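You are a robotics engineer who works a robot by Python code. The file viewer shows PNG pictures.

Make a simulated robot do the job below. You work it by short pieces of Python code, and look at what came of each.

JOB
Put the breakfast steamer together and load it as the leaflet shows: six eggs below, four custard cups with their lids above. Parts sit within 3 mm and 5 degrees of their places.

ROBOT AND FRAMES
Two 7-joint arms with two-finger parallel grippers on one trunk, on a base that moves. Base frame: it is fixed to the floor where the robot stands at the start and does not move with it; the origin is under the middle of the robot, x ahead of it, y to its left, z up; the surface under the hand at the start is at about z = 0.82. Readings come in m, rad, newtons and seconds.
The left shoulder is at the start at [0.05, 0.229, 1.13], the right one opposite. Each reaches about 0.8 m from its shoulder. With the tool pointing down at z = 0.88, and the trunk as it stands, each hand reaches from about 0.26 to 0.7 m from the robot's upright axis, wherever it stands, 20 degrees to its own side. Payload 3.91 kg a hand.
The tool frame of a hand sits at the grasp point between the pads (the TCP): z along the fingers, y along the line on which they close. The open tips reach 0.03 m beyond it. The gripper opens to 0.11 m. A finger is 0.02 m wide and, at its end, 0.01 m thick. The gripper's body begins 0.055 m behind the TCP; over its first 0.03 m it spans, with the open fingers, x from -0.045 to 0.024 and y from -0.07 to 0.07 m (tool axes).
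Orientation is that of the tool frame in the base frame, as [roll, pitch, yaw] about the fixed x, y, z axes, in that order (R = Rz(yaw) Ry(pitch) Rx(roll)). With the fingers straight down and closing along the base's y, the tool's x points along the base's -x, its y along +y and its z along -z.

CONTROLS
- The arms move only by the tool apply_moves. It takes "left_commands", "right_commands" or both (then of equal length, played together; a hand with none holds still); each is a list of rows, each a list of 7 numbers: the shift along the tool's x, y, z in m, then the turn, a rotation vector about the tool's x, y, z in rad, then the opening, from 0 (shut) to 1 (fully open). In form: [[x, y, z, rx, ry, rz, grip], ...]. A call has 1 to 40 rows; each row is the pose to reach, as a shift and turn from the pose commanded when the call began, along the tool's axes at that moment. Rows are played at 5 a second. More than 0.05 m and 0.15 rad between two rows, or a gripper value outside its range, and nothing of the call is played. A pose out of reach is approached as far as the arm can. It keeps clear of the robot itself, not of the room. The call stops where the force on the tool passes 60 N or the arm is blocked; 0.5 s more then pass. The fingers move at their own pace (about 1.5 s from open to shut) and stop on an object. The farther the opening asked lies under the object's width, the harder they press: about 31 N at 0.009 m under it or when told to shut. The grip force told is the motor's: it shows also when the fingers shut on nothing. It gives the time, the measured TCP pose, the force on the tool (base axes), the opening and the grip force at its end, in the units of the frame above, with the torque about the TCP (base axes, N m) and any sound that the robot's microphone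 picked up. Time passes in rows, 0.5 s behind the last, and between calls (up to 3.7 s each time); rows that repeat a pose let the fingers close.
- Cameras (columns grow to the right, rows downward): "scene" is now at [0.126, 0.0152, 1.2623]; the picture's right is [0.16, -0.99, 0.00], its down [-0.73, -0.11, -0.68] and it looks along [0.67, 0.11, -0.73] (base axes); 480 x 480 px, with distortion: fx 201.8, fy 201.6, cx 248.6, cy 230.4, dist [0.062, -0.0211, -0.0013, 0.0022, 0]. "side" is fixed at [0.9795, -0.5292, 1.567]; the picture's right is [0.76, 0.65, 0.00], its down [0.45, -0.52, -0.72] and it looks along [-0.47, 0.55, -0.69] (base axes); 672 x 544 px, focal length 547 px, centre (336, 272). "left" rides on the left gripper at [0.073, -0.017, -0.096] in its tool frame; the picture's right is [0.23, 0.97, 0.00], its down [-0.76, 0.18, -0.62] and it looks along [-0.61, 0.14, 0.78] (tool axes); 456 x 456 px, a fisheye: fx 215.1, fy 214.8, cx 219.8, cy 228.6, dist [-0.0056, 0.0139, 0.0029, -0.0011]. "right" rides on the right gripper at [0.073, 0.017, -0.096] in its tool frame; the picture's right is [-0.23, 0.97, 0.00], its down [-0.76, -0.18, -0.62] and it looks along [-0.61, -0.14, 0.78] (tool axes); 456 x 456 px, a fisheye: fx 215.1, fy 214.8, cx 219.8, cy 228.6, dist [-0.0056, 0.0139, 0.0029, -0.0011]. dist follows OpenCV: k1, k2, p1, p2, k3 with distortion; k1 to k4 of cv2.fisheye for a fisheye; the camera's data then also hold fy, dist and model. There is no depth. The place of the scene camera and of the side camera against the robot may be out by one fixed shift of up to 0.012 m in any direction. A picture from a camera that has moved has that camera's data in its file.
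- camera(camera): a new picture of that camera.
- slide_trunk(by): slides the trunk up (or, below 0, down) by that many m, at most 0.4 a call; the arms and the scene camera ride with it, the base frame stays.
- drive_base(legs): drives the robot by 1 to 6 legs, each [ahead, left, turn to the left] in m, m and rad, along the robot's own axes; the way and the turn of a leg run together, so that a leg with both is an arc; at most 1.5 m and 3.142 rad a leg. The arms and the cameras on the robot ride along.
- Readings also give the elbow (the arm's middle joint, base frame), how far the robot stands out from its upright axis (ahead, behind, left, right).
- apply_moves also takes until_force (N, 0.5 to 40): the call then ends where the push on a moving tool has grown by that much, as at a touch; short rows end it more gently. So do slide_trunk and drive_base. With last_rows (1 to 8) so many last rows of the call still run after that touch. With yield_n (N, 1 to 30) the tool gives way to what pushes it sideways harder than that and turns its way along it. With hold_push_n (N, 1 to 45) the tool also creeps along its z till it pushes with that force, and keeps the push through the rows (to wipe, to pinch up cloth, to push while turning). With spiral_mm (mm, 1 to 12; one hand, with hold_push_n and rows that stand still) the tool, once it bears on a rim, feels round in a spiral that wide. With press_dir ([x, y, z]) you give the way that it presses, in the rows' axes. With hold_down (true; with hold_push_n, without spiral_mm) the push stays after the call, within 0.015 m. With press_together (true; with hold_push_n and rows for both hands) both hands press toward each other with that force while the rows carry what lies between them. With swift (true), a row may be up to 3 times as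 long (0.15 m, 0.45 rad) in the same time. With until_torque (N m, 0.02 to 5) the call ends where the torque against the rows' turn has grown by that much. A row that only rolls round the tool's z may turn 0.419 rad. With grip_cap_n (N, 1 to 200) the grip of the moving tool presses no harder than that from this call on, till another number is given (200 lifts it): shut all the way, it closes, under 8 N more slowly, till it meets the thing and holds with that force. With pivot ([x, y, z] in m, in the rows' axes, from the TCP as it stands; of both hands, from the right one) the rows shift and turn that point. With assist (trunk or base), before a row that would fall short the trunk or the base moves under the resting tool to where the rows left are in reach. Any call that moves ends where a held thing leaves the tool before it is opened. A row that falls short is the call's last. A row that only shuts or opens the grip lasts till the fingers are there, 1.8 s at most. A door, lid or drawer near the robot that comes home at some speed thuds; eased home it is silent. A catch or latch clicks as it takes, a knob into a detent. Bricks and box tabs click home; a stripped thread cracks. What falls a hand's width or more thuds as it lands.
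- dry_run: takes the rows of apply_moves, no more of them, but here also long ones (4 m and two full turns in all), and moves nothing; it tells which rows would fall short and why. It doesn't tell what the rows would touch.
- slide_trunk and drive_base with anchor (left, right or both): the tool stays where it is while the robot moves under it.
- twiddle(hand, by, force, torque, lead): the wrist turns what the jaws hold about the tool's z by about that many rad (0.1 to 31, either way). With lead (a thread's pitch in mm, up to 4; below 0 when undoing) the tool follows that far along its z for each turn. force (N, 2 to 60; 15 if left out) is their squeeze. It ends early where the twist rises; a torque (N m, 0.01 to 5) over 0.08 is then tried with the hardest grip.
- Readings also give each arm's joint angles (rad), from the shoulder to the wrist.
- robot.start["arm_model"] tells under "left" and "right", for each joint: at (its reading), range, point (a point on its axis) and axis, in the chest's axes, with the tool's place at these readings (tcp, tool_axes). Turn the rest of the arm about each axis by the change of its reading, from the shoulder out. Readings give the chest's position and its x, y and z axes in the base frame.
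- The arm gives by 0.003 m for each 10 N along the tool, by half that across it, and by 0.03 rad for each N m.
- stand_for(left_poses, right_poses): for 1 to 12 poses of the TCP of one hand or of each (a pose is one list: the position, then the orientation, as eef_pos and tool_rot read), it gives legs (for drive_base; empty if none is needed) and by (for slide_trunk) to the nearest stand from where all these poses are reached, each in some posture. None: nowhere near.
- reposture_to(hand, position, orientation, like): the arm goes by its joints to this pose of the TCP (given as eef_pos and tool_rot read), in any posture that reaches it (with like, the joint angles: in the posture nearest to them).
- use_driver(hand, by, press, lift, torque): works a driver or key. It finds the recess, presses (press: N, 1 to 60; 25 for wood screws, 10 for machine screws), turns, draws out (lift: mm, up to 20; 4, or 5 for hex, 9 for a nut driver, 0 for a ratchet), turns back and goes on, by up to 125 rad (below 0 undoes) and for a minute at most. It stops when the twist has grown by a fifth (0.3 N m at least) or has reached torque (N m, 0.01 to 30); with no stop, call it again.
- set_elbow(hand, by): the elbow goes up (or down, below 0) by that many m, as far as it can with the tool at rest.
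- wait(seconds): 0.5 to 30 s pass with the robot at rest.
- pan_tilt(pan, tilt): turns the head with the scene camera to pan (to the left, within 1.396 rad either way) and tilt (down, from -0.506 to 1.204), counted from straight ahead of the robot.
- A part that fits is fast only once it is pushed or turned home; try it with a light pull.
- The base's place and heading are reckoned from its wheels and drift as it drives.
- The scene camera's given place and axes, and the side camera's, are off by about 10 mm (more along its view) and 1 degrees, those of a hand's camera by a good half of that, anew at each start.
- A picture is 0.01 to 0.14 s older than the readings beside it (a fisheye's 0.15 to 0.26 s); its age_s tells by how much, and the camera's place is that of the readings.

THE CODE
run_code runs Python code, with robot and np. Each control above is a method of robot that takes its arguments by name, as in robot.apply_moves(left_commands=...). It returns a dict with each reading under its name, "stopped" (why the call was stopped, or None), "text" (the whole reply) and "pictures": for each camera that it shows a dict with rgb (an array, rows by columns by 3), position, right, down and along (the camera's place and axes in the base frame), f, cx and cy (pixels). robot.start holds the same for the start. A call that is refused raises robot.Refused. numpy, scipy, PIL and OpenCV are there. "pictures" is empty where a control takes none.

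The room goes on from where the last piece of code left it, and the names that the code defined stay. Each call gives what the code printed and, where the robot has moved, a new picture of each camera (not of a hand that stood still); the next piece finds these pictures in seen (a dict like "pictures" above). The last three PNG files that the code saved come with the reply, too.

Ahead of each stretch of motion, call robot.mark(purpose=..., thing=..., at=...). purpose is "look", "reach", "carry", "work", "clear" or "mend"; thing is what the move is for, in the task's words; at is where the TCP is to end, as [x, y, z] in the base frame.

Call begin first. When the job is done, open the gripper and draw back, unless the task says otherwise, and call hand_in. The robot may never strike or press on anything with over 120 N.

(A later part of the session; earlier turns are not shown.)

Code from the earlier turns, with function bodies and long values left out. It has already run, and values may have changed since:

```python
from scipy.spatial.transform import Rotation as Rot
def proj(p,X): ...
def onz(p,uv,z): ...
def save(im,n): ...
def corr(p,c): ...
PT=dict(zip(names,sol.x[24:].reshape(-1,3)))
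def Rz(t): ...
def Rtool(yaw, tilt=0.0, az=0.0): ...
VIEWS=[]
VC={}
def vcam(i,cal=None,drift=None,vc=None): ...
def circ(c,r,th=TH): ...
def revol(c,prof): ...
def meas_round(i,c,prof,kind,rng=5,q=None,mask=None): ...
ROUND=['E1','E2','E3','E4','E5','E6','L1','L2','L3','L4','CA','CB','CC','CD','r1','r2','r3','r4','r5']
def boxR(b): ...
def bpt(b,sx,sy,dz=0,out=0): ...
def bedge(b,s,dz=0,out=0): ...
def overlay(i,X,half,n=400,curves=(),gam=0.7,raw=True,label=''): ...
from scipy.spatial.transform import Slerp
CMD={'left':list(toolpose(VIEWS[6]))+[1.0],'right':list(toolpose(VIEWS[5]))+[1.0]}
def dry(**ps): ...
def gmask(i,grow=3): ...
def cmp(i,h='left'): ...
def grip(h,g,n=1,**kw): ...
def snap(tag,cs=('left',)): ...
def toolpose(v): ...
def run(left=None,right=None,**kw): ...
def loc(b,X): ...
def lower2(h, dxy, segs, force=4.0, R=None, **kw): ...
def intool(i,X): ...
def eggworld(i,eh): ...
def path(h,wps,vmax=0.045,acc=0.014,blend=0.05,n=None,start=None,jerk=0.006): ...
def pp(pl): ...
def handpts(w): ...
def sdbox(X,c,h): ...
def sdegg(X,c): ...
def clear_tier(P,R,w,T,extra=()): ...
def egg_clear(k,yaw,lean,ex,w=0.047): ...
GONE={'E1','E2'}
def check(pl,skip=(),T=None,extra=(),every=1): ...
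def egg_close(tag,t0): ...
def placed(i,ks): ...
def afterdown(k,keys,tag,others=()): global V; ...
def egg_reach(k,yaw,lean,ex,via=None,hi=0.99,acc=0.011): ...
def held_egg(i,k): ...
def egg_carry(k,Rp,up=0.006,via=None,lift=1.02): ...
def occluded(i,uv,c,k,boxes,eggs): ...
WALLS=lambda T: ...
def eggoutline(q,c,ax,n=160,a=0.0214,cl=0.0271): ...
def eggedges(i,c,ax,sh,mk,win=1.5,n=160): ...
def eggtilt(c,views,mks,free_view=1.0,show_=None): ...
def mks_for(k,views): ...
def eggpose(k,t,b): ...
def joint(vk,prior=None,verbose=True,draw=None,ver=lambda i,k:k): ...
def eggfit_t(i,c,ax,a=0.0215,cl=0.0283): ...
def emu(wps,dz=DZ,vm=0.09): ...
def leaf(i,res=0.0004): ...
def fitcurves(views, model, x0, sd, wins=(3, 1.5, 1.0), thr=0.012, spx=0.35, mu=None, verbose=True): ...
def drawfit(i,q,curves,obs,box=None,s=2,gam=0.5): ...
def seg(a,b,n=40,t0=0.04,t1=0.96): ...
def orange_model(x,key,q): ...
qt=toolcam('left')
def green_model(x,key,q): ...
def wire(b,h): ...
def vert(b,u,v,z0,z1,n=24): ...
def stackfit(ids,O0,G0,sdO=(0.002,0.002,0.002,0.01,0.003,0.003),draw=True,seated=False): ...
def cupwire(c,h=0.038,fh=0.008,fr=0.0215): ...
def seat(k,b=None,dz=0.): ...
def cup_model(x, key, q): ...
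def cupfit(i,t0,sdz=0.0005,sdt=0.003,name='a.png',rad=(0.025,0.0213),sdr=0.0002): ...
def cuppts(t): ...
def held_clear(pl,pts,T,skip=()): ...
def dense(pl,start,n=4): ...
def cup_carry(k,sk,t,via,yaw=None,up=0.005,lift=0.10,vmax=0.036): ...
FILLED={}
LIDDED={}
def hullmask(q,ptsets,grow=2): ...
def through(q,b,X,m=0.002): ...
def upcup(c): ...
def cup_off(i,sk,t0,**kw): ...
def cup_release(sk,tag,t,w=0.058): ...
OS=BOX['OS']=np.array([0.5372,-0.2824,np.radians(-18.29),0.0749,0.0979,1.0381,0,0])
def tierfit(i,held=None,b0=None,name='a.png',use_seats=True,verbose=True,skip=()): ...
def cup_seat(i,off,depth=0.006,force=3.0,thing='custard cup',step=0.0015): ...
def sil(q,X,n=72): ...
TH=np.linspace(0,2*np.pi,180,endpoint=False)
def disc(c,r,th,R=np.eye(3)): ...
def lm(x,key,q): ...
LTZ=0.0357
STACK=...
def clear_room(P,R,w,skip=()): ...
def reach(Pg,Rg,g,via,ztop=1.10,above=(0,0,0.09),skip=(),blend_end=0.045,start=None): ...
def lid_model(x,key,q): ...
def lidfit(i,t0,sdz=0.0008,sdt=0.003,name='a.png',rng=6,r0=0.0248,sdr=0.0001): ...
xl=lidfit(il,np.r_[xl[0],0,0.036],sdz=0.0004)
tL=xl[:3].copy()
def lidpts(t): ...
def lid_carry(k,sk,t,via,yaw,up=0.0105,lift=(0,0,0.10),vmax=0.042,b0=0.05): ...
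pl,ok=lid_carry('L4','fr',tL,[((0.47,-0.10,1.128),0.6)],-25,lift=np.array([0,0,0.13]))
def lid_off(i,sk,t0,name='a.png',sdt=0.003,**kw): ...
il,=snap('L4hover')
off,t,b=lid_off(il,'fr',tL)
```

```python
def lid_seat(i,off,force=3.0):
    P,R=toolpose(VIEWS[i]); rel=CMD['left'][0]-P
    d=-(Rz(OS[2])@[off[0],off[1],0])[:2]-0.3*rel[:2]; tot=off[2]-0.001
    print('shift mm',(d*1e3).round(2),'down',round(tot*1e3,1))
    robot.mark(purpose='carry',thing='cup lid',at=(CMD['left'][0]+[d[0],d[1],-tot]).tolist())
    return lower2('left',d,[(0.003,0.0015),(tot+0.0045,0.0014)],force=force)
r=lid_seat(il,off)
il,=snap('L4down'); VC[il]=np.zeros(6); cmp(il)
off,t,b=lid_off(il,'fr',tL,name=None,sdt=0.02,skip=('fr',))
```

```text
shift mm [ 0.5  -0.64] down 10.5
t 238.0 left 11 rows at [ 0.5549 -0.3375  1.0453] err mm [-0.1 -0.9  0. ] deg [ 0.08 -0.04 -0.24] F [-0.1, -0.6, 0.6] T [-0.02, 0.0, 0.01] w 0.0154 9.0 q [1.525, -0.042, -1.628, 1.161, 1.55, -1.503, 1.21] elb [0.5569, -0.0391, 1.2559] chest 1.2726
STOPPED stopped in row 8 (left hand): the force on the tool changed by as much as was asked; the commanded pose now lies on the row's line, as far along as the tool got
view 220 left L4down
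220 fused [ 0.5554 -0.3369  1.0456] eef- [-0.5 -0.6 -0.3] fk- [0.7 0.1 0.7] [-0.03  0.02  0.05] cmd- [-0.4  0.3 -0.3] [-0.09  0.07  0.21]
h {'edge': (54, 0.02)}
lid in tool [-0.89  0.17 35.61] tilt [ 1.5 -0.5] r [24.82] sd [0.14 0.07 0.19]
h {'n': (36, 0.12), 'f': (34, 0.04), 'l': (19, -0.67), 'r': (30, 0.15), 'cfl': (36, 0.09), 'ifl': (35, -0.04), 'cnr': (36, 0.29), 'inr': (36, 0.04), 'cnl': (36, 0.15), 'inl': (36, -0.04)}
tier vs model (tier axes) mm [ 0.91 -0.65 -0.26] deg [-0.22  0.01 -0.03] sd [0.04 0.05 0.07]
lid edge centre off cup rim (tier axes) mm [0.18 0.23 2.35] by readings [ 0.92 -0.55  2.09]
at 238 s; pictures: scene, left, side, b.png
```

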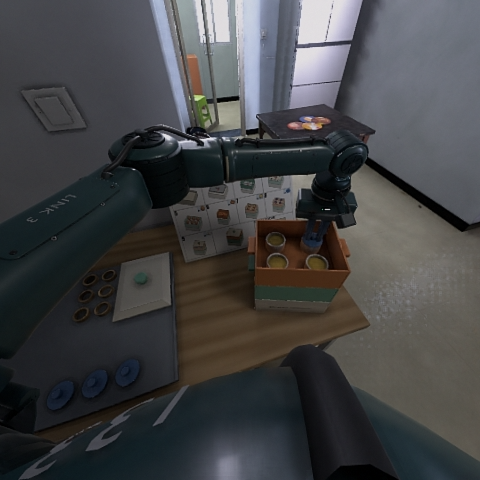

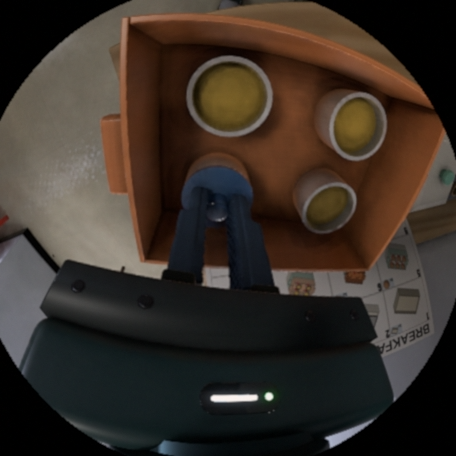

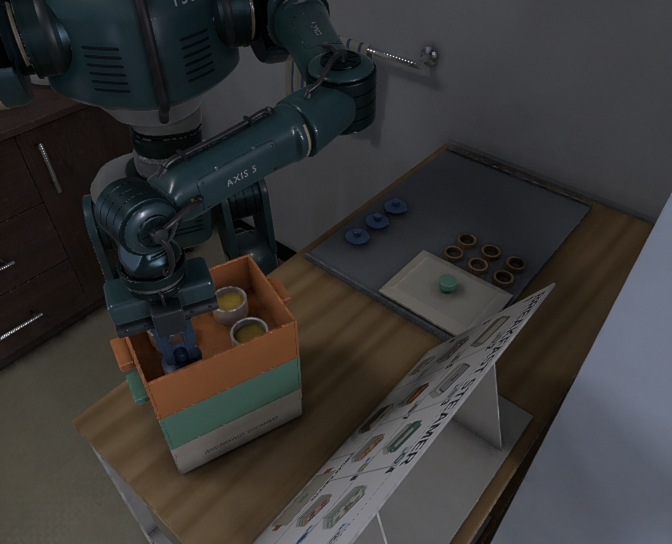

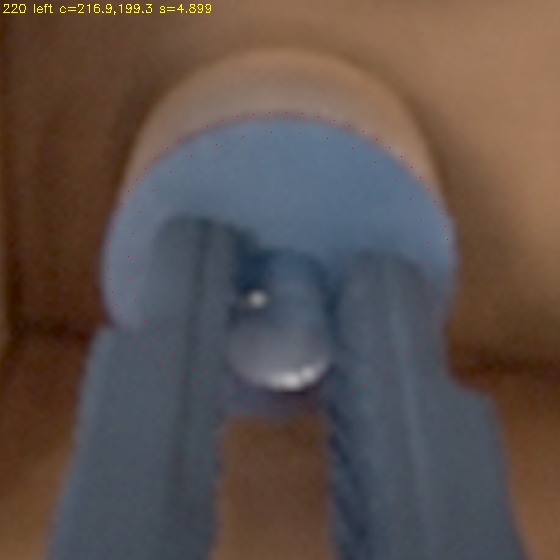

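```python
iLd=il
robot.mark(purpose='clear',thing='cup lid',at=(CMD['left'][0]+[0,0,0.06]).tolist())
r=grip('left',0.27)
il,iS,iD,iR=snap('L4rel',('left','scene','side','right')); VC[il]=np.zeros(6); cmp(il)
for j in (iLd,il): xl=lidfit(j,t,sdz=0.002,sdt=0.003,name=None,sdr=0.00002,rng=3)
c=FILLED['fr']
save(np.hstack([overlay(j,c,0.04,330,[],gam=0.55,raw=False) for j in (il,iS,iD,iR)]),'a.png')
save(np.hstack([overlay(j,eggworld(j,t),0.032,600,[circ(eggworld(j,t),0.0248)],gam=0.55,raw=False) for j in (iLd,il)]),'b.png')
```

```text
t 238.5 left 1 rows at [ 0.5549 -0.3375  1.0452] err mm [-0.1 -0.9 -0.1] deg [ 0.08 -0.04 -0.24] F [0.3, -0.5, -0.1] T [-0.04, 0.01, -0.01] w 0.0301 0.0 q [1.525, -0.042, -1.628, 1.161, 1.55, -1.503, 1.211] elb [0.5569, -0.0391, 1.2559] chest 1.2726
['left_mean force: [0.36, -0.09, 0.17]']
view 221 left L4rel
view 222 scene L4rel
view 223 side L4rel
view 224 right L4rel
221 fused [ 0.5554 -0.3369  1.0456] eef- [-0.5 -0.6 -0.4] fk- [0.7 0.  0.7] [-0.03  0.03  0.09] cmd- [-0.4  0.3 -0.3] [-0.09  0.07  0.19]
h {'edge': (55, 0.01)}
lid in tool [-0.8   0.14 35.36] tilt [ 0.1 -0. ] r [24.8] sd [0.18 0.07 0.38]
h {'edge': (50, 0.05)}
lid in tool [-0.61  0.2  34.66] tilt [ 0. -0.] r [24.8] sd [0.19 0.12 0.38]
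at 239 s; pictures: scene, left, side, a.png, b.png
```

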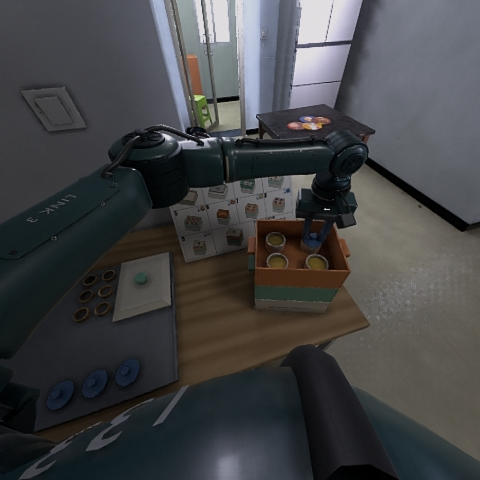

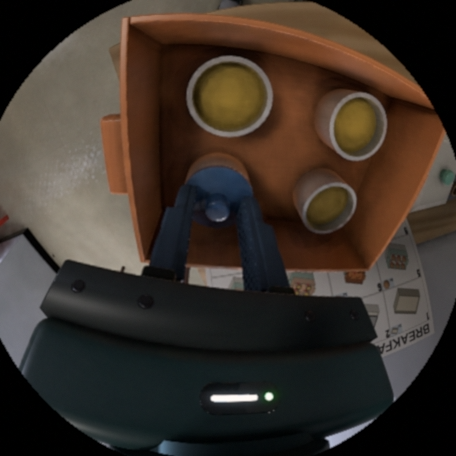

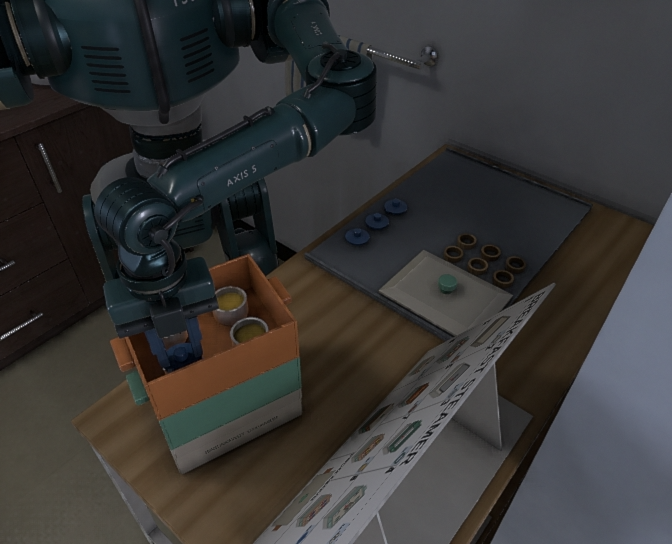

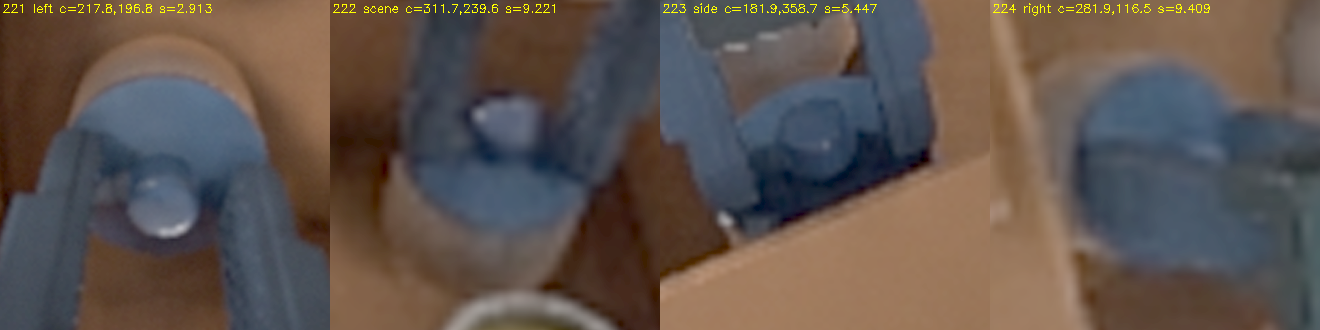

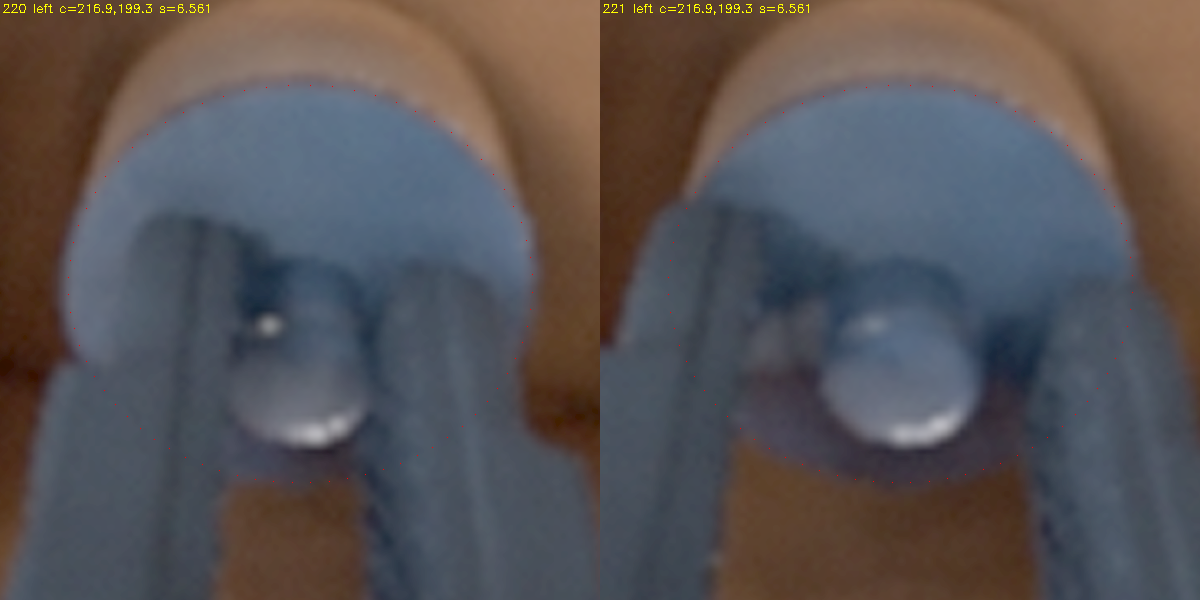

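```python
LIDDED['fr']=FILLED['fr']+[0,0,0.002]; PT['Lfr']=LIDDED['fr'].copy(); ROUND.append('Lfr')
pl,ok=reach(PT['L3']+[0,0,LTZ],Rtool(-50),0.27,[((0.575,-0.08,1.09),0.4),((0.535,0.135,0.96),0.85)],ztop=1.095,above=np.array([0,0,0.036]),blend_end=0.022); pp(pl)
for P,R,g in pl[-9:]: print(np.linalg.norm(P+[0,0,0.19]-[0.2955,0.125,1.272]).round(3),end=' ')
```

```text
clear mm {'L3': (4, 62), 'Lfr': (6, 0), 'Cfr': (9, 0), 'tier_r': (21, 0), 'table': (22, 62), 'L2': (22, 56), 'tier_hr': (25, 0)}
dry {'left': 21} every row is in reach
[[  0.555  -0.337   1.052 -25.      0.27 ]
 [  0.555  -0.337   1.072 -25.      0.27 ]
 [  0.556  -0.321   1.099 -25.49    0.27 ]
 [  0.559  -0.28    1.103 -27.224   0.27 ]
 [  0.563  -0.237   1.1   -28.894   0.27 ]
 [  0.566  -0.194   1.098 -30.563   0.27 ]
 [  0.569  -0.151   1.094 -32.373   0.27 ]
 [  0.569  -0.109   1.085 -34.203   0.27 ]
 [  0.567  -0.068   1.072 -36.088   0.27 ]
 [  0.564  -0.028   1.055 -37.985   0.27 ]
 [  0.558   0.009   1.036 -39.781   0.27 ]
 [  0.552   0.046   1.014 -41.597   0.27 ]
 [  0.543   0.082   0.991 -43.228   0.27 ]
 [  0.528   0.115   0.968 -45.126   0.27 ]
 [  0.503   0.14    0.944 -47.174   0.27 ]
 [  0.469   0.152   0.924 -48.836   0.27 ]
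 [  0.445   0.157   0.906 -49.85    0.27 ]
 [  0.439   0.159   0.888 -50.      0.27 ]
 [  0.439   0.159   0.878 -50.      0.27 ]
 [  0.439   0.159   0.873 -50.      0.27 ]
 [  0.439   0.159   0.872 -50.      0.27 ]]
0.267 0.259 0.25 0.236 0.233 0.243 0.252 0.255 0.256
at 239 s; pictures: scene, side
```

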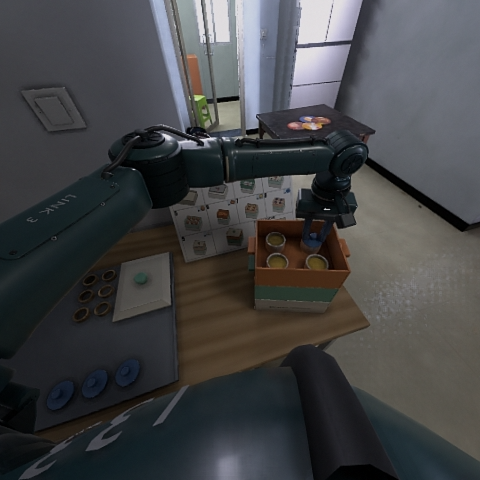

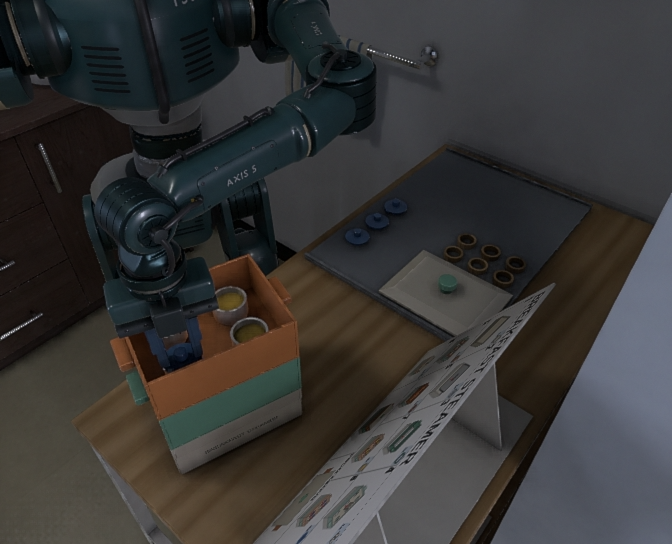

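```python
pl,ok=reach(PT['L3']+[0,0,LTZ],Rtool(-50),0.27,[((0.575,-0.08,1.09),0.4),((0.54,0.145,0.94),0.85)],ztop=1.095,above=np.array([0,0,0.031]),blend_end=0.018); pp(pl[-9:]); assert ok
print([np.linalg.norm(P+[0,0,0.19]-[0.2955,0.125,1.272]).round(3) for P,R,g in pl[-9:]])
robot.mark(purpose='reach',thing='cup lid',at=pl[-1][0].tolist())
r=run(left=pl)
il,=snap('L3grasp'); VC[il]=np.zeros(6); cmp(il); print(intool(il,PT['L3'])*1e3)
xl=lidfit(il,intool(il,PT['L3']))
```

```text
clear mm {'L3': (4, 62), 'Lfr': (6, 0), 'Cfr': (9, 0), 'tier_r': (21, 0), 'table': (22, 62), 'L2': (22, 56), 'tier_hr': (25, 0)}
dry {'left': 21} every row is in reach
[[  0.549   0.082   0.982 -42.918   0.27 ]
 [  0.537   0.116   0.958 -44.619   0.27 ]
 [  0.514   0.143   0.934 -46.708   0.27 ]
 [  0.477   0.154   0.917 -48.584   0.27 ]
 [  0.449   0.158   0.905 -49.632   0.27 ]
 [  0.439   0.159   0.889 -50.      0.27 ]
 [  0.439   0.159   0.878 -50.      0.27 ]
 [  0.439   0.159   0.873 -50.      0.27 ]
 [  0.439   0.159   0.872 -50.      0.27 ]]
[np.float64(0.276), np.float64(0.272), np.float64(0.264), np.float64(0.247), np.float64(0.237), np.float64(0.243), np.float64(0.252), np.float64(0.255), np.float64(0.256)]
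t 242.9 left 21 rows at [0.4382 0.1581 0.8709] err mm [-0.4 -1.  -1.5] deg [-0.31 -0.07  0.23] F [0.1, 0.4, 0.9] T [-0.02, 0.01, 0.01] w 0.0301 0.1 q [0.946, 1.536, -2.021, 2.409, 0.616, -0.955, 0.778] elb [0.445, 0.3993, 1.2487] chest 1.2715
view 225 left L3grasp
225 fused [0.4385 0.1586 0.8718] eef- [-0.3 -0.5 -0.9] fk- [-0.5 -0.8  0.6] [-0.03  0.01  0.02] cmd- [0.1 0.5 0.7] [ 0.31  0.15 -0.23]
[ 0.5072  0.4973 35.0421]
h {'edge': (51, 0.1)}
lid in tool [-0.62  0.51 36.25] tilt [0.  0.1] r [24.69] sd [0.28 0.13 0.52]
at 243 s; pictures: scene, left, side, a.png
```

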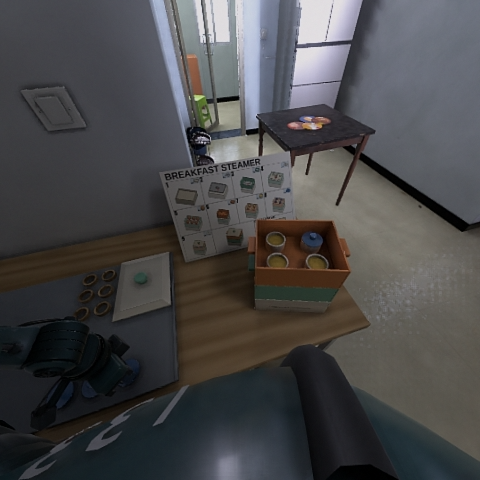

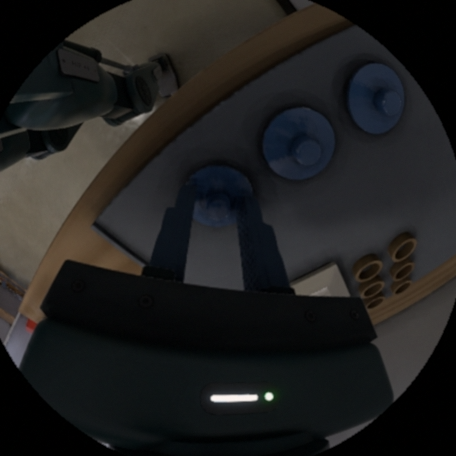

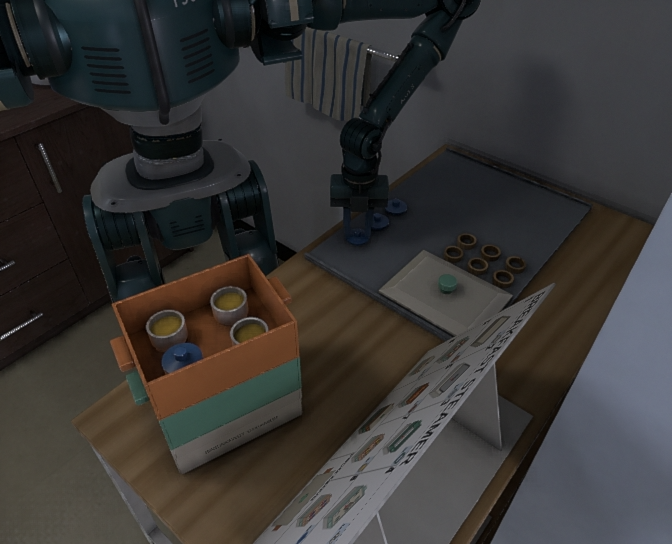

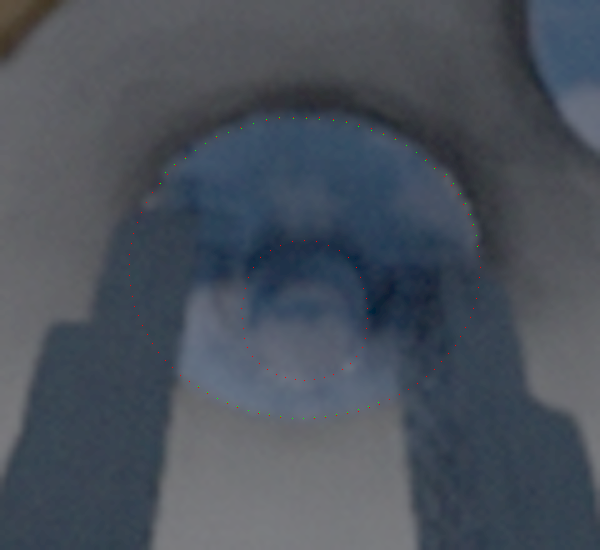

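```python
robot.mark(purpose='reach',thing='cup lid',at=CMD['left'][0].tolist())
r=grip('left',0.0,grip_cap_n=10)
il,=snap('L3held'); VC[il]=np.zeros(6); cmp(il)
xl=lidfit(il,np.r_[xl[0],0,0.0354],sdz=0.0004); tL=xl[:3].copy()
pl,ok=lid_carry('L3','fl',tL,[((0.535,0.125,0.96),0.2),((0.58,-0.07,1.115),0.7)],-25,lift=np.array([0,0,0.022]),b0=0.014); pp(pl)
print([float(np.linalg.norm(P+[0,0,0.19]-[0.2955,0.125,1.272]).round(3)) for P,R,g in pl[:10]])
```

```text
t 244.5 left 1 rows at [0.4383 0.158  0.871 ] err mm [-0.3 -1.1 -1.4] deg [-0.31 -0.07  0.23] F [-0.9, -0.1, 0.6] T [0.02, -0.01, -0.01] w 0.0151 8.6 q [0.946, 1.536, -2.021, 2.41, 0.616, -0.956, 0.777] elb [0.445, 0.3993, 1.2487] chest 1.2715
['left_mean force: [0.17, 0.07, -0.2]']
view 226 left L3held
226 fused [0.4385 0.1585 0.8719] eef- [-0.2 -0.5 -0.9] fk- [-0.8 -0.8  0.7] [-0.02  0.02 -0.03] cmd- [0.2 0.6 0.5] [ 0.3   0.15 -0.2 ]
h {'edge': (56, -0.05)}
lid in tool [-0.22  0.11 35.21] tilt [ 0. -0.] r [24.86] sd [0.2  0.08 0.34]
held clear mm {'Cfl': (4, 59), 'f': (13, 50), 'L2': (18, 0), 'Cnl': (19, 52), 'l': (23, 50), 'hl': (26, 53)}
clear mm {'Cfl': (15, 59), 'table': (24, 0), 'L2': (25, 0), 'tier_f': (27, 51), 'tier_l': (29, 51), 'tier_hl': (30, 53), 'Cnl': (34, 50)}
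dry {'left': 20} every row is in reach
[[  0.439   0.159   0.879 -50.      0.   ]
 [  0.444   0.157   0.895 -49.779   0.   ]
 [  0.465   0.15    0.913 -48.608   0.   ]
 [  0.496   0.138   0.934 -46.732   0.   ]
 [  0.52    0.117   0.959 -44.411   0.   ]
 [  0.537   0.09    0.985 -42.244   0.   ]
 [  0.549   0.06    1.011 -40.416   0.   ]
 [  0.557   0.029   1.036 -38.819   0.   ]
 [  0.564  -0.003   1.061 -36.846   0.   ]
 [  0.571  -0.037   1.083 -34.841   0.   ]
 [  0.576  -0.073   1.101 -32.746   0.   ]
 [  0.58   -0.112   1.113 -30.89    0.   ]
 [  0.582  -0.153   1.12  -29.063   0.   ]
 [  0.582  -0.193   1.122 -27.334   0.   ]
 [  0.583  -0.234   1.117 -25.538   0.   ]
 [  0.583  -0.249   1.091 -25.      0.   ]
 [  0.583  -0.249   1.071 -25.      0.   ]
 [  0.583  -0.249   1.06  -25.      0.   ]
 [  0.583  -0.249   1.055 -25.      0.   ]
 [  0.583  -0.249   1.054 -25.      0.   ]]
[0.251, 0.241, 0.241, 0.25, 0.256, 0.262, 0.271, 0.282, 0.298, 0.319]
at 245 s; pictures: scene, left, side, a.png
```

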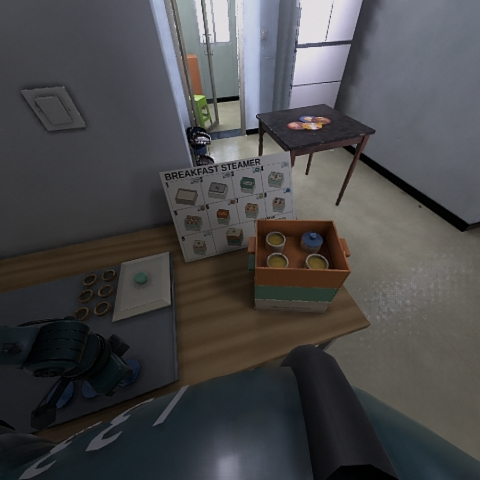

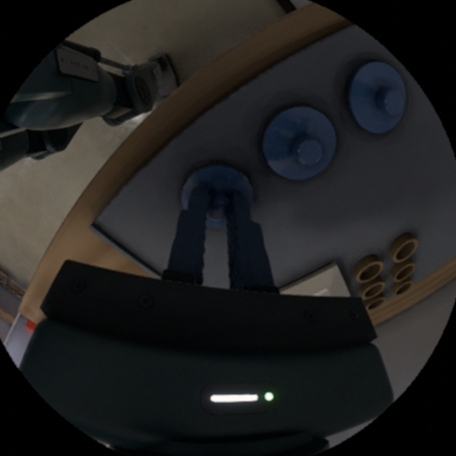

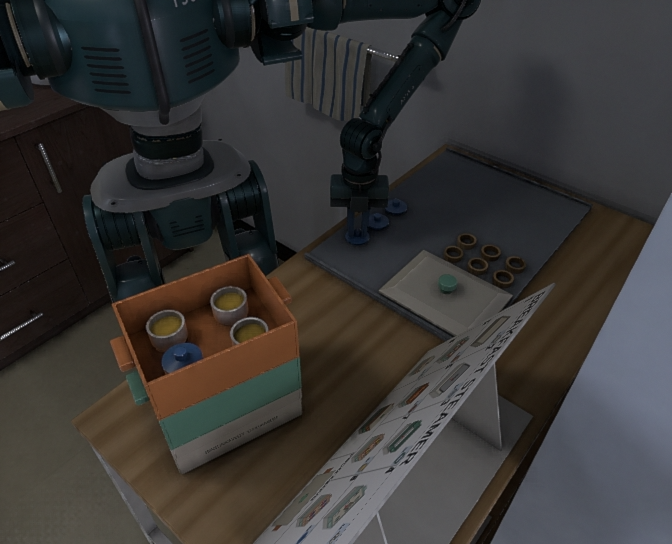

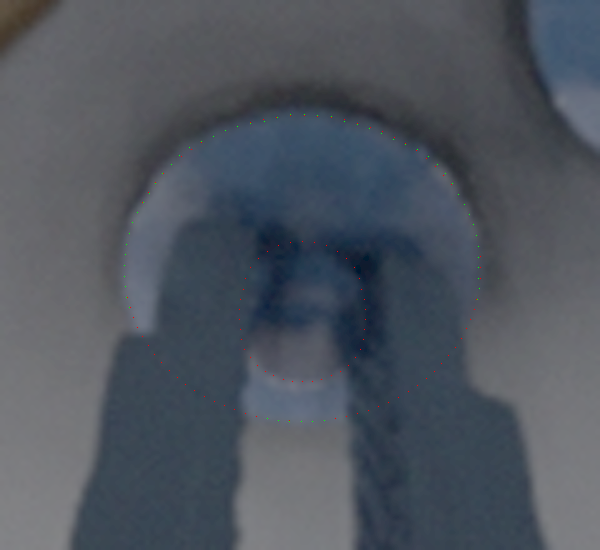

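```python
assert ok
robot.mark(purpose='carry',thing='cup lid',at=pl[-1][0].tolist())
r=run(left=pl); GONE.add('L3')
il,=snap('L3hover'); VC[il]=np.zeros(6); cmp(il)
off,t,b=lid_off(il,'fl',tL)
cw=bpt(b,0,0)+boxR(b)@loc(OS,FILLED['fr'])
save(np.hstack([overlay(il,cw,0.04,560,c,gam=0.55,raw=False) for c in ([],[circ(cw,0.0247),circ(cw+[0,0,0.002],0.0248)[::2]])]),'c.png')
```

```text
t 248.7 left 20 rows at [ 0.5831 -0.2489  1.0532] err mm [-0.4  0.4 -0.9] deg [-0.29  0.14  0.16] F [-0.1, 0.4, -1.3] T [-0.01, 0.02, 0.03] w 0.0151 8.8 q [1.543, 0.269, -1.625, 1.503, 1.546, -1.504, 1.246] elb [0.5946, 0.0496, 1.262] chest 1.2737
view 227 left L3hover
227 fused [ 0.5833 -0.2487  1.0541] eef- [-0.2 -0.2 -0.9] fk- [-0.1  0.4  0.7] [ 0.05 -0.12 -0.  ] cmd- [ 0.2 -0.6  0. ] [ 0.27 -0.02 -0.16]
h {'edge': (56, 0.07)}
lid in tool [-0.44 -0.06 35.24] tilt [-0. -0.] r [24.76] sd [0.13 0.08 0.19]
h {'n': (35, -0.0), 'f': (36, 0.05), 'l': (30, 0.05), 'r': (15, 0.15), 'cfl': (9, 0.35), 'ifl': (0, None), 'cnr': (36, 0.3), 'inr': (36, 0.05), 'cnl': (36, 0.1), 'inl': (36, -0.1)}
tier vs model (tier axes) mm [-0.29 -0.13 -1.82] deg [-0.2  -0.13 -0.08] sd [0.05 0.06 0.08]
lid edge centre off cup rim (tier axes) mm [-0.03  0.38 12.25] by readings [-0.15  0.13 10.43]
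at 249 s; pictures: scene, left, side, a.png, b.png, c.png
```

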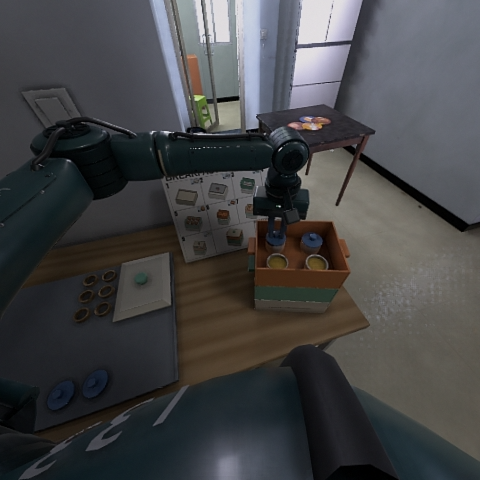

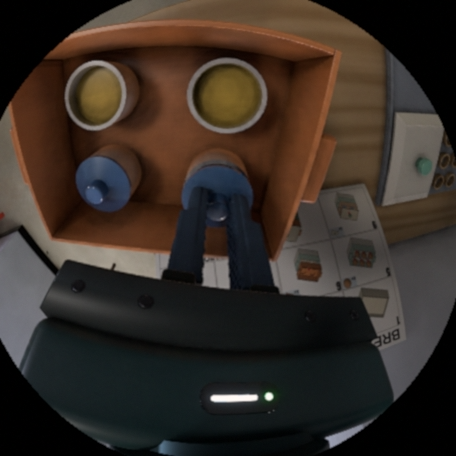

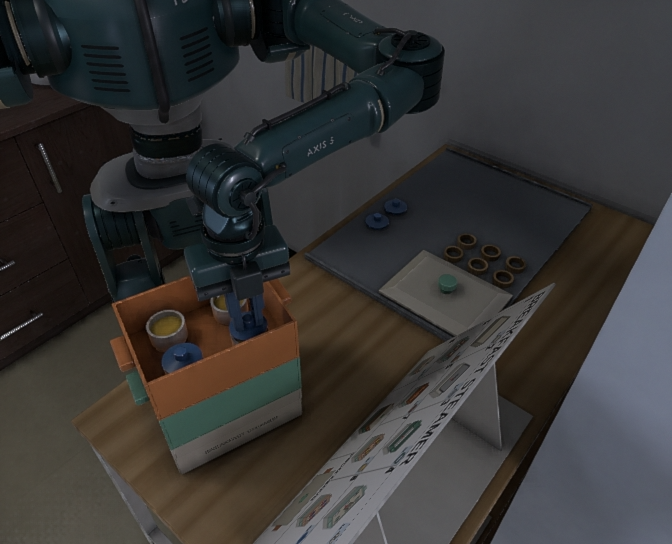

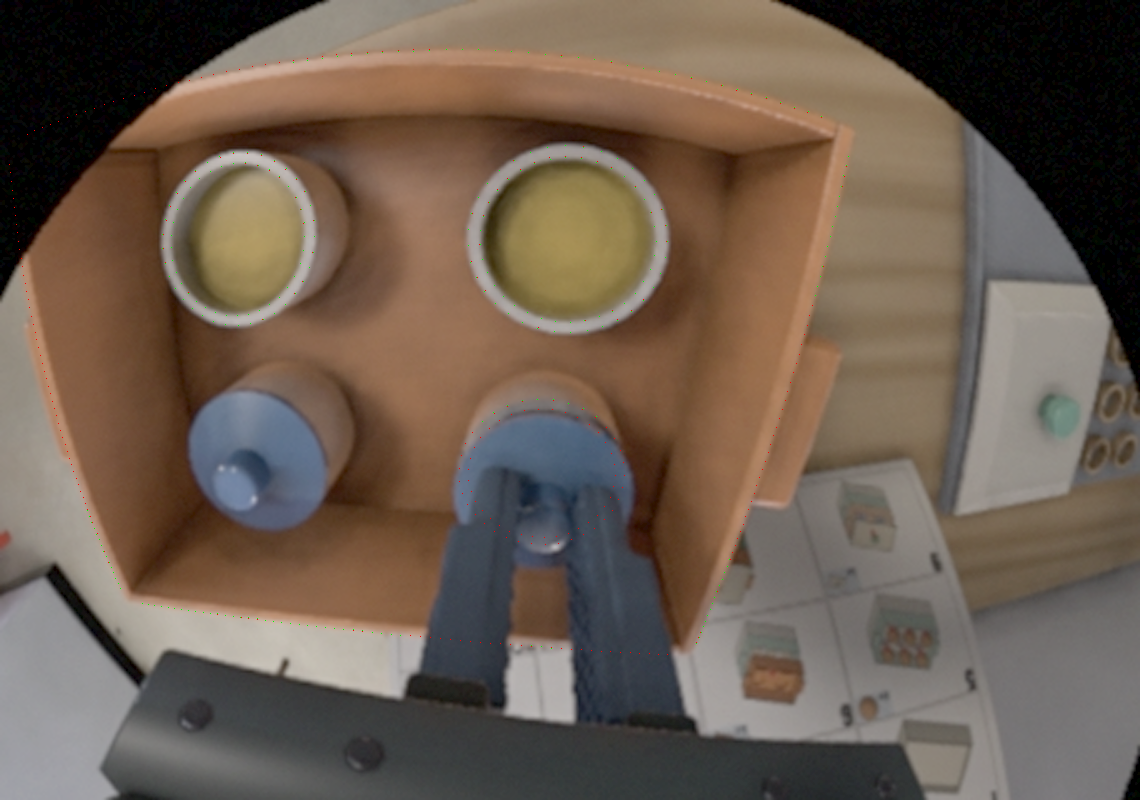

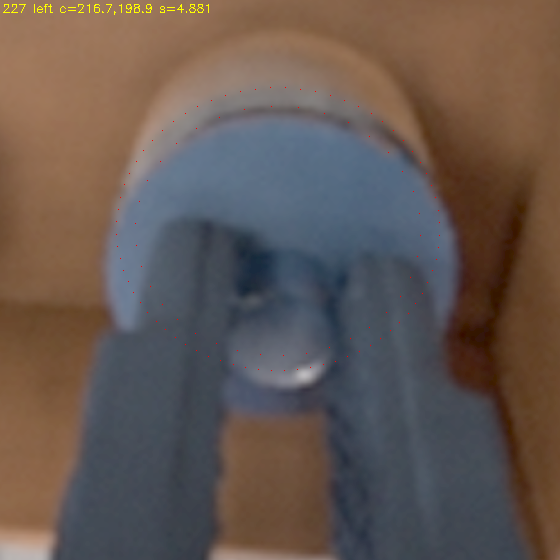

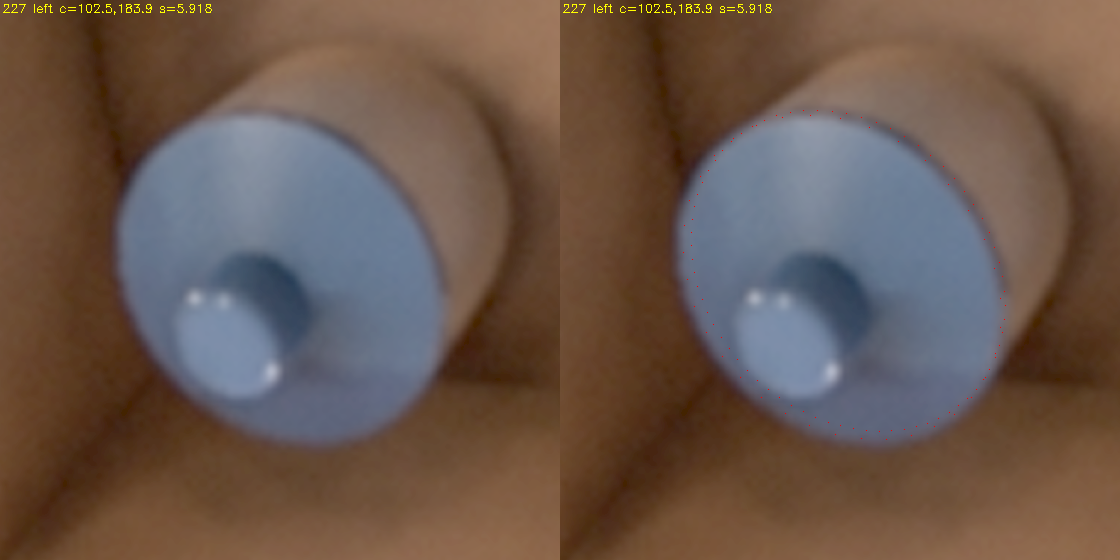

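```python
off[2]-=0.002
r=lid_seat(il,off)
il,=snap('L3down'); VC[il]=np.zeros(6); cmp(il)
off,t,b=lid_off(il,'fl',tL,name=None,sdt=0.003,skip=('fl',))
```

```text
shift mm [-0.16 -0.2 ] down 9.3
t 250.9 left 10 rows at [ 0.583  -0.2493  1.0466] err mm [-0.3  0.2  0. ] deg [-0.34  0.03  0.16] F [-0.3, -0.1, 0.8] T [0.0, -0.06, -0.02] w 0.0151 8.8 q [1.527, 0.267, -1.632, 1.499, 1.532, -1.492, 1.246] elb [0.5948, 0.0538, 1.2593] chest 1.2736
STOPPED stopped in row 9 (left hand): the force on the tool changed by as much as was asked; the commanded pose now lies on the row's line, as far along as the tool got
view 228 left L3down
228 fused [ 0.5829 -0.2494  1.0463] eef- [0.1 0.1 0.3] fk- [ 0.1  0.9 -0.6] [ 0.06 -0.04  0.06] cmd- [ 0.4 -0.1  0.3] [ 0.25  0.03 -0.13]
h {'edge': (54, 0.05)}
lid in tool [-0.21 -0.12 35.26] tilt [-0.1 -0.1] r [24.74] sd [0.14 0.08 0.19]
h {'n': (31, -0.05), 'f': (35, -0.05), 'l': (30, -0.04), 'r': (15, 0.19), 'cnr': (36, 0.23), 'inr': (36, 0.02), 'cnl': (36, 0.05), 'inl': (36, -0.13)}
tier vs model (tier axes) mm [ 0.33 -0.37  0.27] deg [-0.2  -0.15 -0.08] sd [0.05 0.05 0.07]
lid edge centre off cup rim (tier axes) mm [-0.97 -0.13  2.38] by readings [-0.47 -0.61  2.65]
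at 251 s; pictures: scene, left, side, b.png
```

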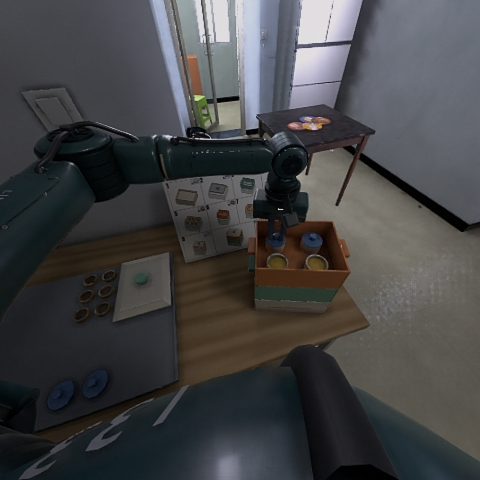

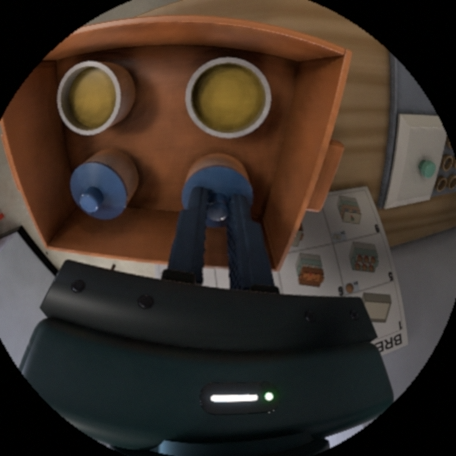

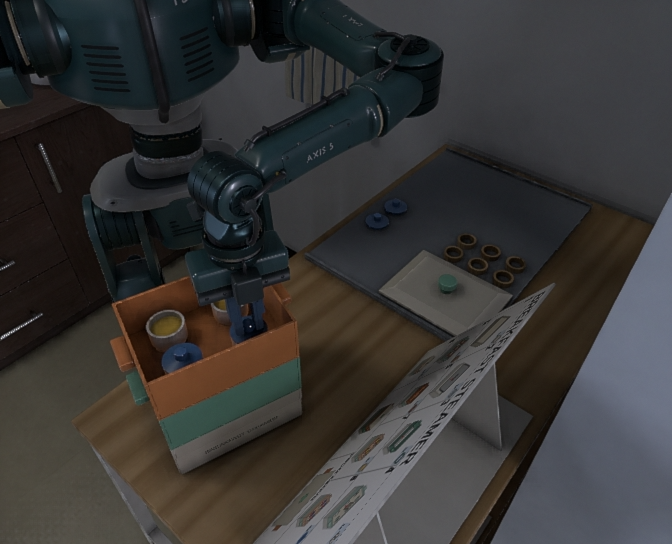

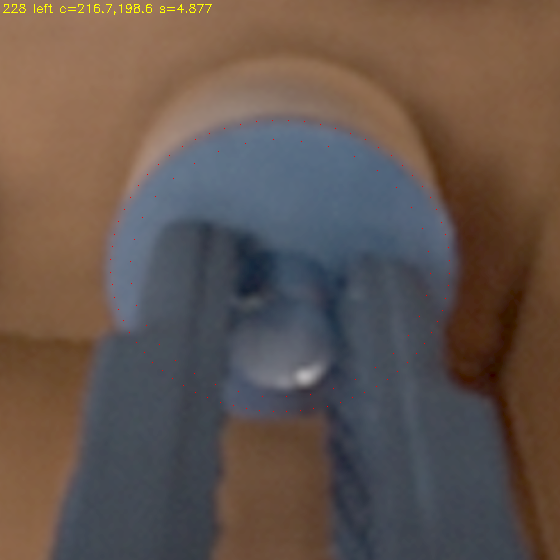

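```python
SK=['fr','fl','nr','nl']
def survey(spec,draw=None):
    # spec: {view:(empty seats, open cups, lids, held points or None)}
    vl=list(spec); q0={i:vcam(i) for i in vl}; N=30; b=OS; Rb=boxR(b); o=bpt(b,0,0)
    cp=lambda x,k:seat(k)+Rb@[x[2*SK.index(k)],x[2*SK.index(k)+1],x[8]]
    lp=lambda x,k:seat(k)+Rb@np.r_[x[9+3*SK.index(k):][:3]]
    x0=np.zeros(N+6*len(vl)); sd=np.r_[[0.002]*8,0.001,[0.002]*12,0.0003,0.0003,0.0003,0.0003,0.0003,0.0002,0.0003,0.0003,0.0005,np.tile([0.0015]*3+[0.002]*3,len(vl))]
    x0[8]=0.0325; x0[11:21:3]=0.0348
    for k in SK:
        if k in FILLED: d=loc(b,FILLED[k])-loc(b,seat(k)); x0[2*SK.index(k):][:2]=d[:2]; x0[9+3*SK.index(k):][:2]=d[:2]
    vis={}; mks={}
    for i,(es,cs,ls,held) in spec.items():
        q=q0[i]; gm=gmask(i,3); hm=hullmask(q,[] if held is None else [np.array([eggworld(i,p) for p in held])],3); mks[i]=(lambda uv,gm=gm,hm=hm:gm(uv)&hm(uv))
        om=hullmask(q,[upcup(cp(x0,k)) for k in cs+ls],3)
        for k in SK: X=circ(seat(k),0.0228); vis[i,k]=through(q,b,X)&om(proj(q,X)); vis[i,'c'+k]=through(q,b,circ(cp(x0,k),0.025))
    def model(x,i,q):
        es,cs,ls,held=spec[i]; cl=loc(b,q0[i]['position']); C=[]; bb=b.copy(); bb[3:5]+=x[21:23]
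        for s,ins in (('n',cl[0]>-0.073),('f',cl[0]<0.073),('l',cl[1]<0.096),('r',cl[1]>-0.096)):
            L=(seg(*bedge(b,s),60)-o)@Rb; C.append((s,seg(*bedge(bb,s,0,0 if ins else -0.004+x[23]),60),'edge',None if s in'nf' else np.abs(L[:,0])>0.036))
        for k in es: C.append((k,circ(seat(k)+Rb@[x[27]*(1 if k[0]=='f' else -1),x[28]*(1 if k[1]=='l' else -1),x[29]],0.0228),'edge',vis[i,k]))
        for k in cs: C+=[('c'+k,circ(cp(x,k),0.0247+x[24])[::2],'edge',vis[i,'c'+k][::2]),('i'+k,circ(cp(x,k),0.0219+x[25])[::2],'edge',vis[i,'c'+k][::2])]
        for k in ls:
            X=circ(lp(x,k),0.0248+x[26]); far=((X-lp(x,k))@(lp(x,k)-q0[i]['position']))>0
            C.append(('l'+k,X-np.where(far,0,0.0008)[:,None]*[0,0,1],'edge',vis[i,'c'+k]))
        return C
    x=x0.copy()
    # start each camera from its own fit
    views={i:(i,(lambda x,n=n,i=i:corr(q0[i],x[N+6*n:N+6+6*n])),mks[i]) for n,i in enumerate(vl)}
    x,sg,obs=fitcurves(views,model,x0,sd,wins=(3,1.6,1.0),thr=0.008,verbose=False)
    for n,k in enumerate(SK): print(k,'cup off seat',(x[2*n:2*n+2]*1e3).round(2),'sd',(sg[2*n:2*n+2]*1e3).round(2),'| lid off seat',(x[9+3*n:11+3*n]*1e3).round(2),'above rim',round((x[11+3*n]-x[8])*1e3,2),'sd',(sg[9+3*n:12+3*n]*1e3).round(2))
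    print('rim height',round(x[8]*1e3,2),'shape',(x[21:30]*1e3).round(2))
    if draw: q=views[draw][1](x); save(drawfit(draw,q,model(x,draw,q),obs[draw],(0,0,456,320),2.5,0.6),'a.png')
    return {k:cp(x,k) for k in SK},{k:lp(x,k) for k in SK}
hl=lambda t:lidpts(np.array(t))[::2]
SPEC={193:(['fl','nr','nl'],['fr'],[],None),206:(['nl'],['fr','nr'],[],None),216:([],SK,[],None),211:(['fl'],['fr','nr','nl'],[],None),
      221:([],['fl','nr','nl'],['fr'],None),219:([],['fl','nr','nl'],[],hl([-0.001,0,0.0356])),227:([],['nr','nl'],['fr'],hl([0,0,0.0353])),228:([],['nr','nl'],['fr','fl'],None)}
import time; T0=time.time(); CP,LP=survey(SPEC,228); print(time.time()-T0)
```

```text
fr cup off seat [-0.26  0.66] sd [0.09 0.07] | lid off seat [-0.55  0.63] above rim 3.53 sd [0.14 0.12 0.21]
fl cup off seat [-0.52  0.34] sd [0.08 0.09] | lid off seat [-2.31  0.06] above rim 4.26 sd [0.24 0.11 0.49]
nr cup off seat [-0.16  0.91] sd [0.05 0.06] | lid off seat [-0.06  0.76] above rim 3.29 sd [2. 2. 2.]
nl cup off seat [-0.06 -0.34] sd [0.06 0.07] | lid off seat [-0.47 -0.67] above rim 3.29 sd [2. 2. 2.]
rim height 31.51 shape [-0.56 -0.28  0.85  0.19  0.05 -0.3   0.04  0.12 -0.72]
32.808995485305786
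at 251 s; pictures: a.png
```

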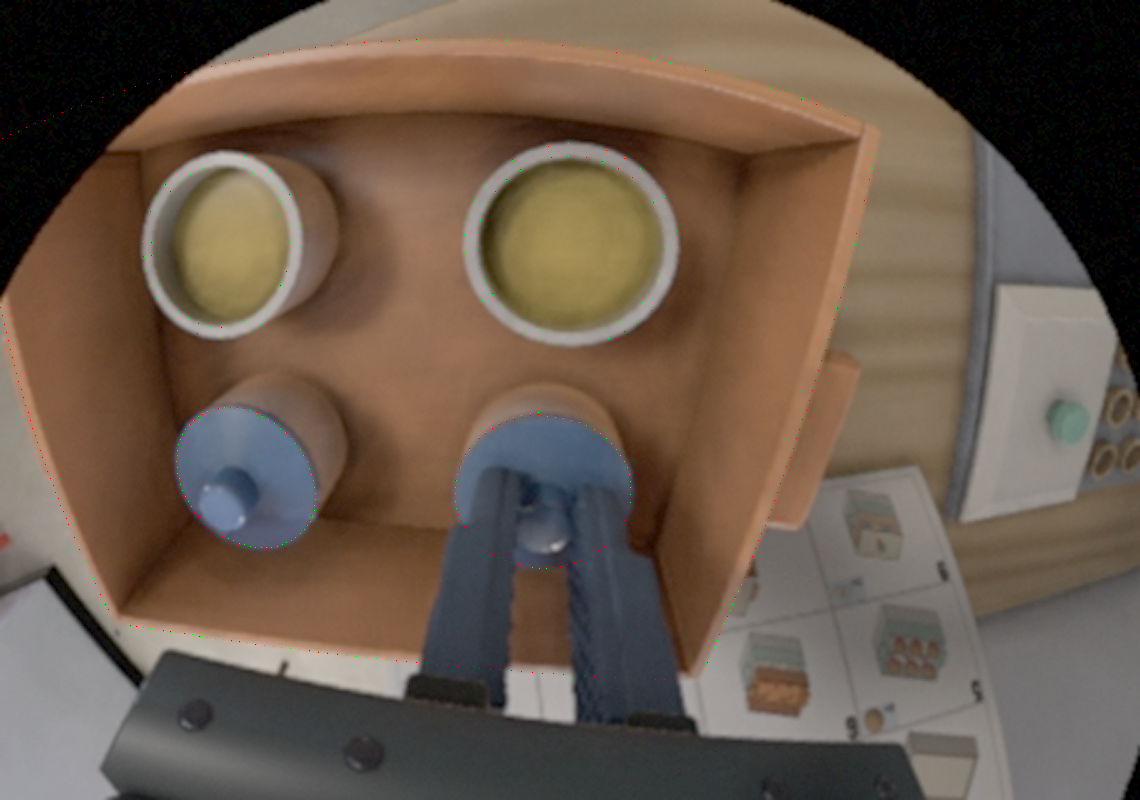

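```python
for k in SK: FILLED[k]=np.r_[CP[k][:2],seat(k)[2]+0.0322]; PT['C'+k]=FILLED[k].copy()
LIDDED['fr']=np.r_[LP['fr'][:2],FILLED['fr'][2]+0.0026]; PT['Lfr']=LIDDED['fr'].copy()
d=Rz(OS[2])@[0.0013,0.0001,0]
robot.mark(purpose='carry',thing='cup lid',at=(CMD['left'][0]+d-[0,0,0.001]).tolist())
r=lower2('left',d[:2],[(0.0003,0.00015),(0.0039,0.0009)],force=3.0)
il,=snap('L3down2'); VC[il]=np.zeros(6); cmp(il)
off,t,b=lid_off(il,'fl',tL,name=None,sdt=0.003,skip=('fl',))
```

```text
t 252.5 left 6 rows at [ 0.584  -0.2487  1.0461] err mm [ 0.1  0.9 -0.4] deg [-0.34  0.03  0.27] F [-0.2, 0.8, 0.6] T [0.02, -0.06, 0.0] w 0.0151 9.1 q [1.527, 0.265, -1.63, 1.491, 1.532, -1.494, 1.239] elb [0.5942, 0.0499, 1.2575] chest 1.2736
STOPPED stopped in row 5 (left hand): the force on the tool changed by as much as was asked; the commanded pose now lies on the row's line, as far along as the tool got
view 229 left L3down2
229 fused [ 0.5845 -0.2492  1.0463] eef- [-0.5  0.5 -0.2] fk- [ 0.3  0.1 -0. ] [ 0.06 -0.03 -0.03] cmd- [-0.6 -0.4  0.2] [ 0.25  0.08 -0.17]
h {'edge': (45, 0.07)}
lid in tool [ 0.3  -0.28 35.27] tilt [-0.1 -0.1] r [24.73] sd [0.16 0.08 0.19]
h {'n': (29, 0.2), 'f': (36, 0.03), 'l': (30, -0.1), 'r': (15, 0.25), 'cnr': (36, 0.2), 'inr': (36, -0.0), 'cnl': (36, 0.23), 'inl': (36, -0.0)}
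tier vs model (tier axes) mm [-0.15 -0.02  0.37] deg [-0.05 -0.02 -0.04] sd [0.05 0.06 0.07]
lid edge centre off cup rim (tier axes) mm [-0.02 -0.16  2.94] by readings [-0.13 -0.21  3.3 ]
at 252 s; pictures: scene, side, b.png
```

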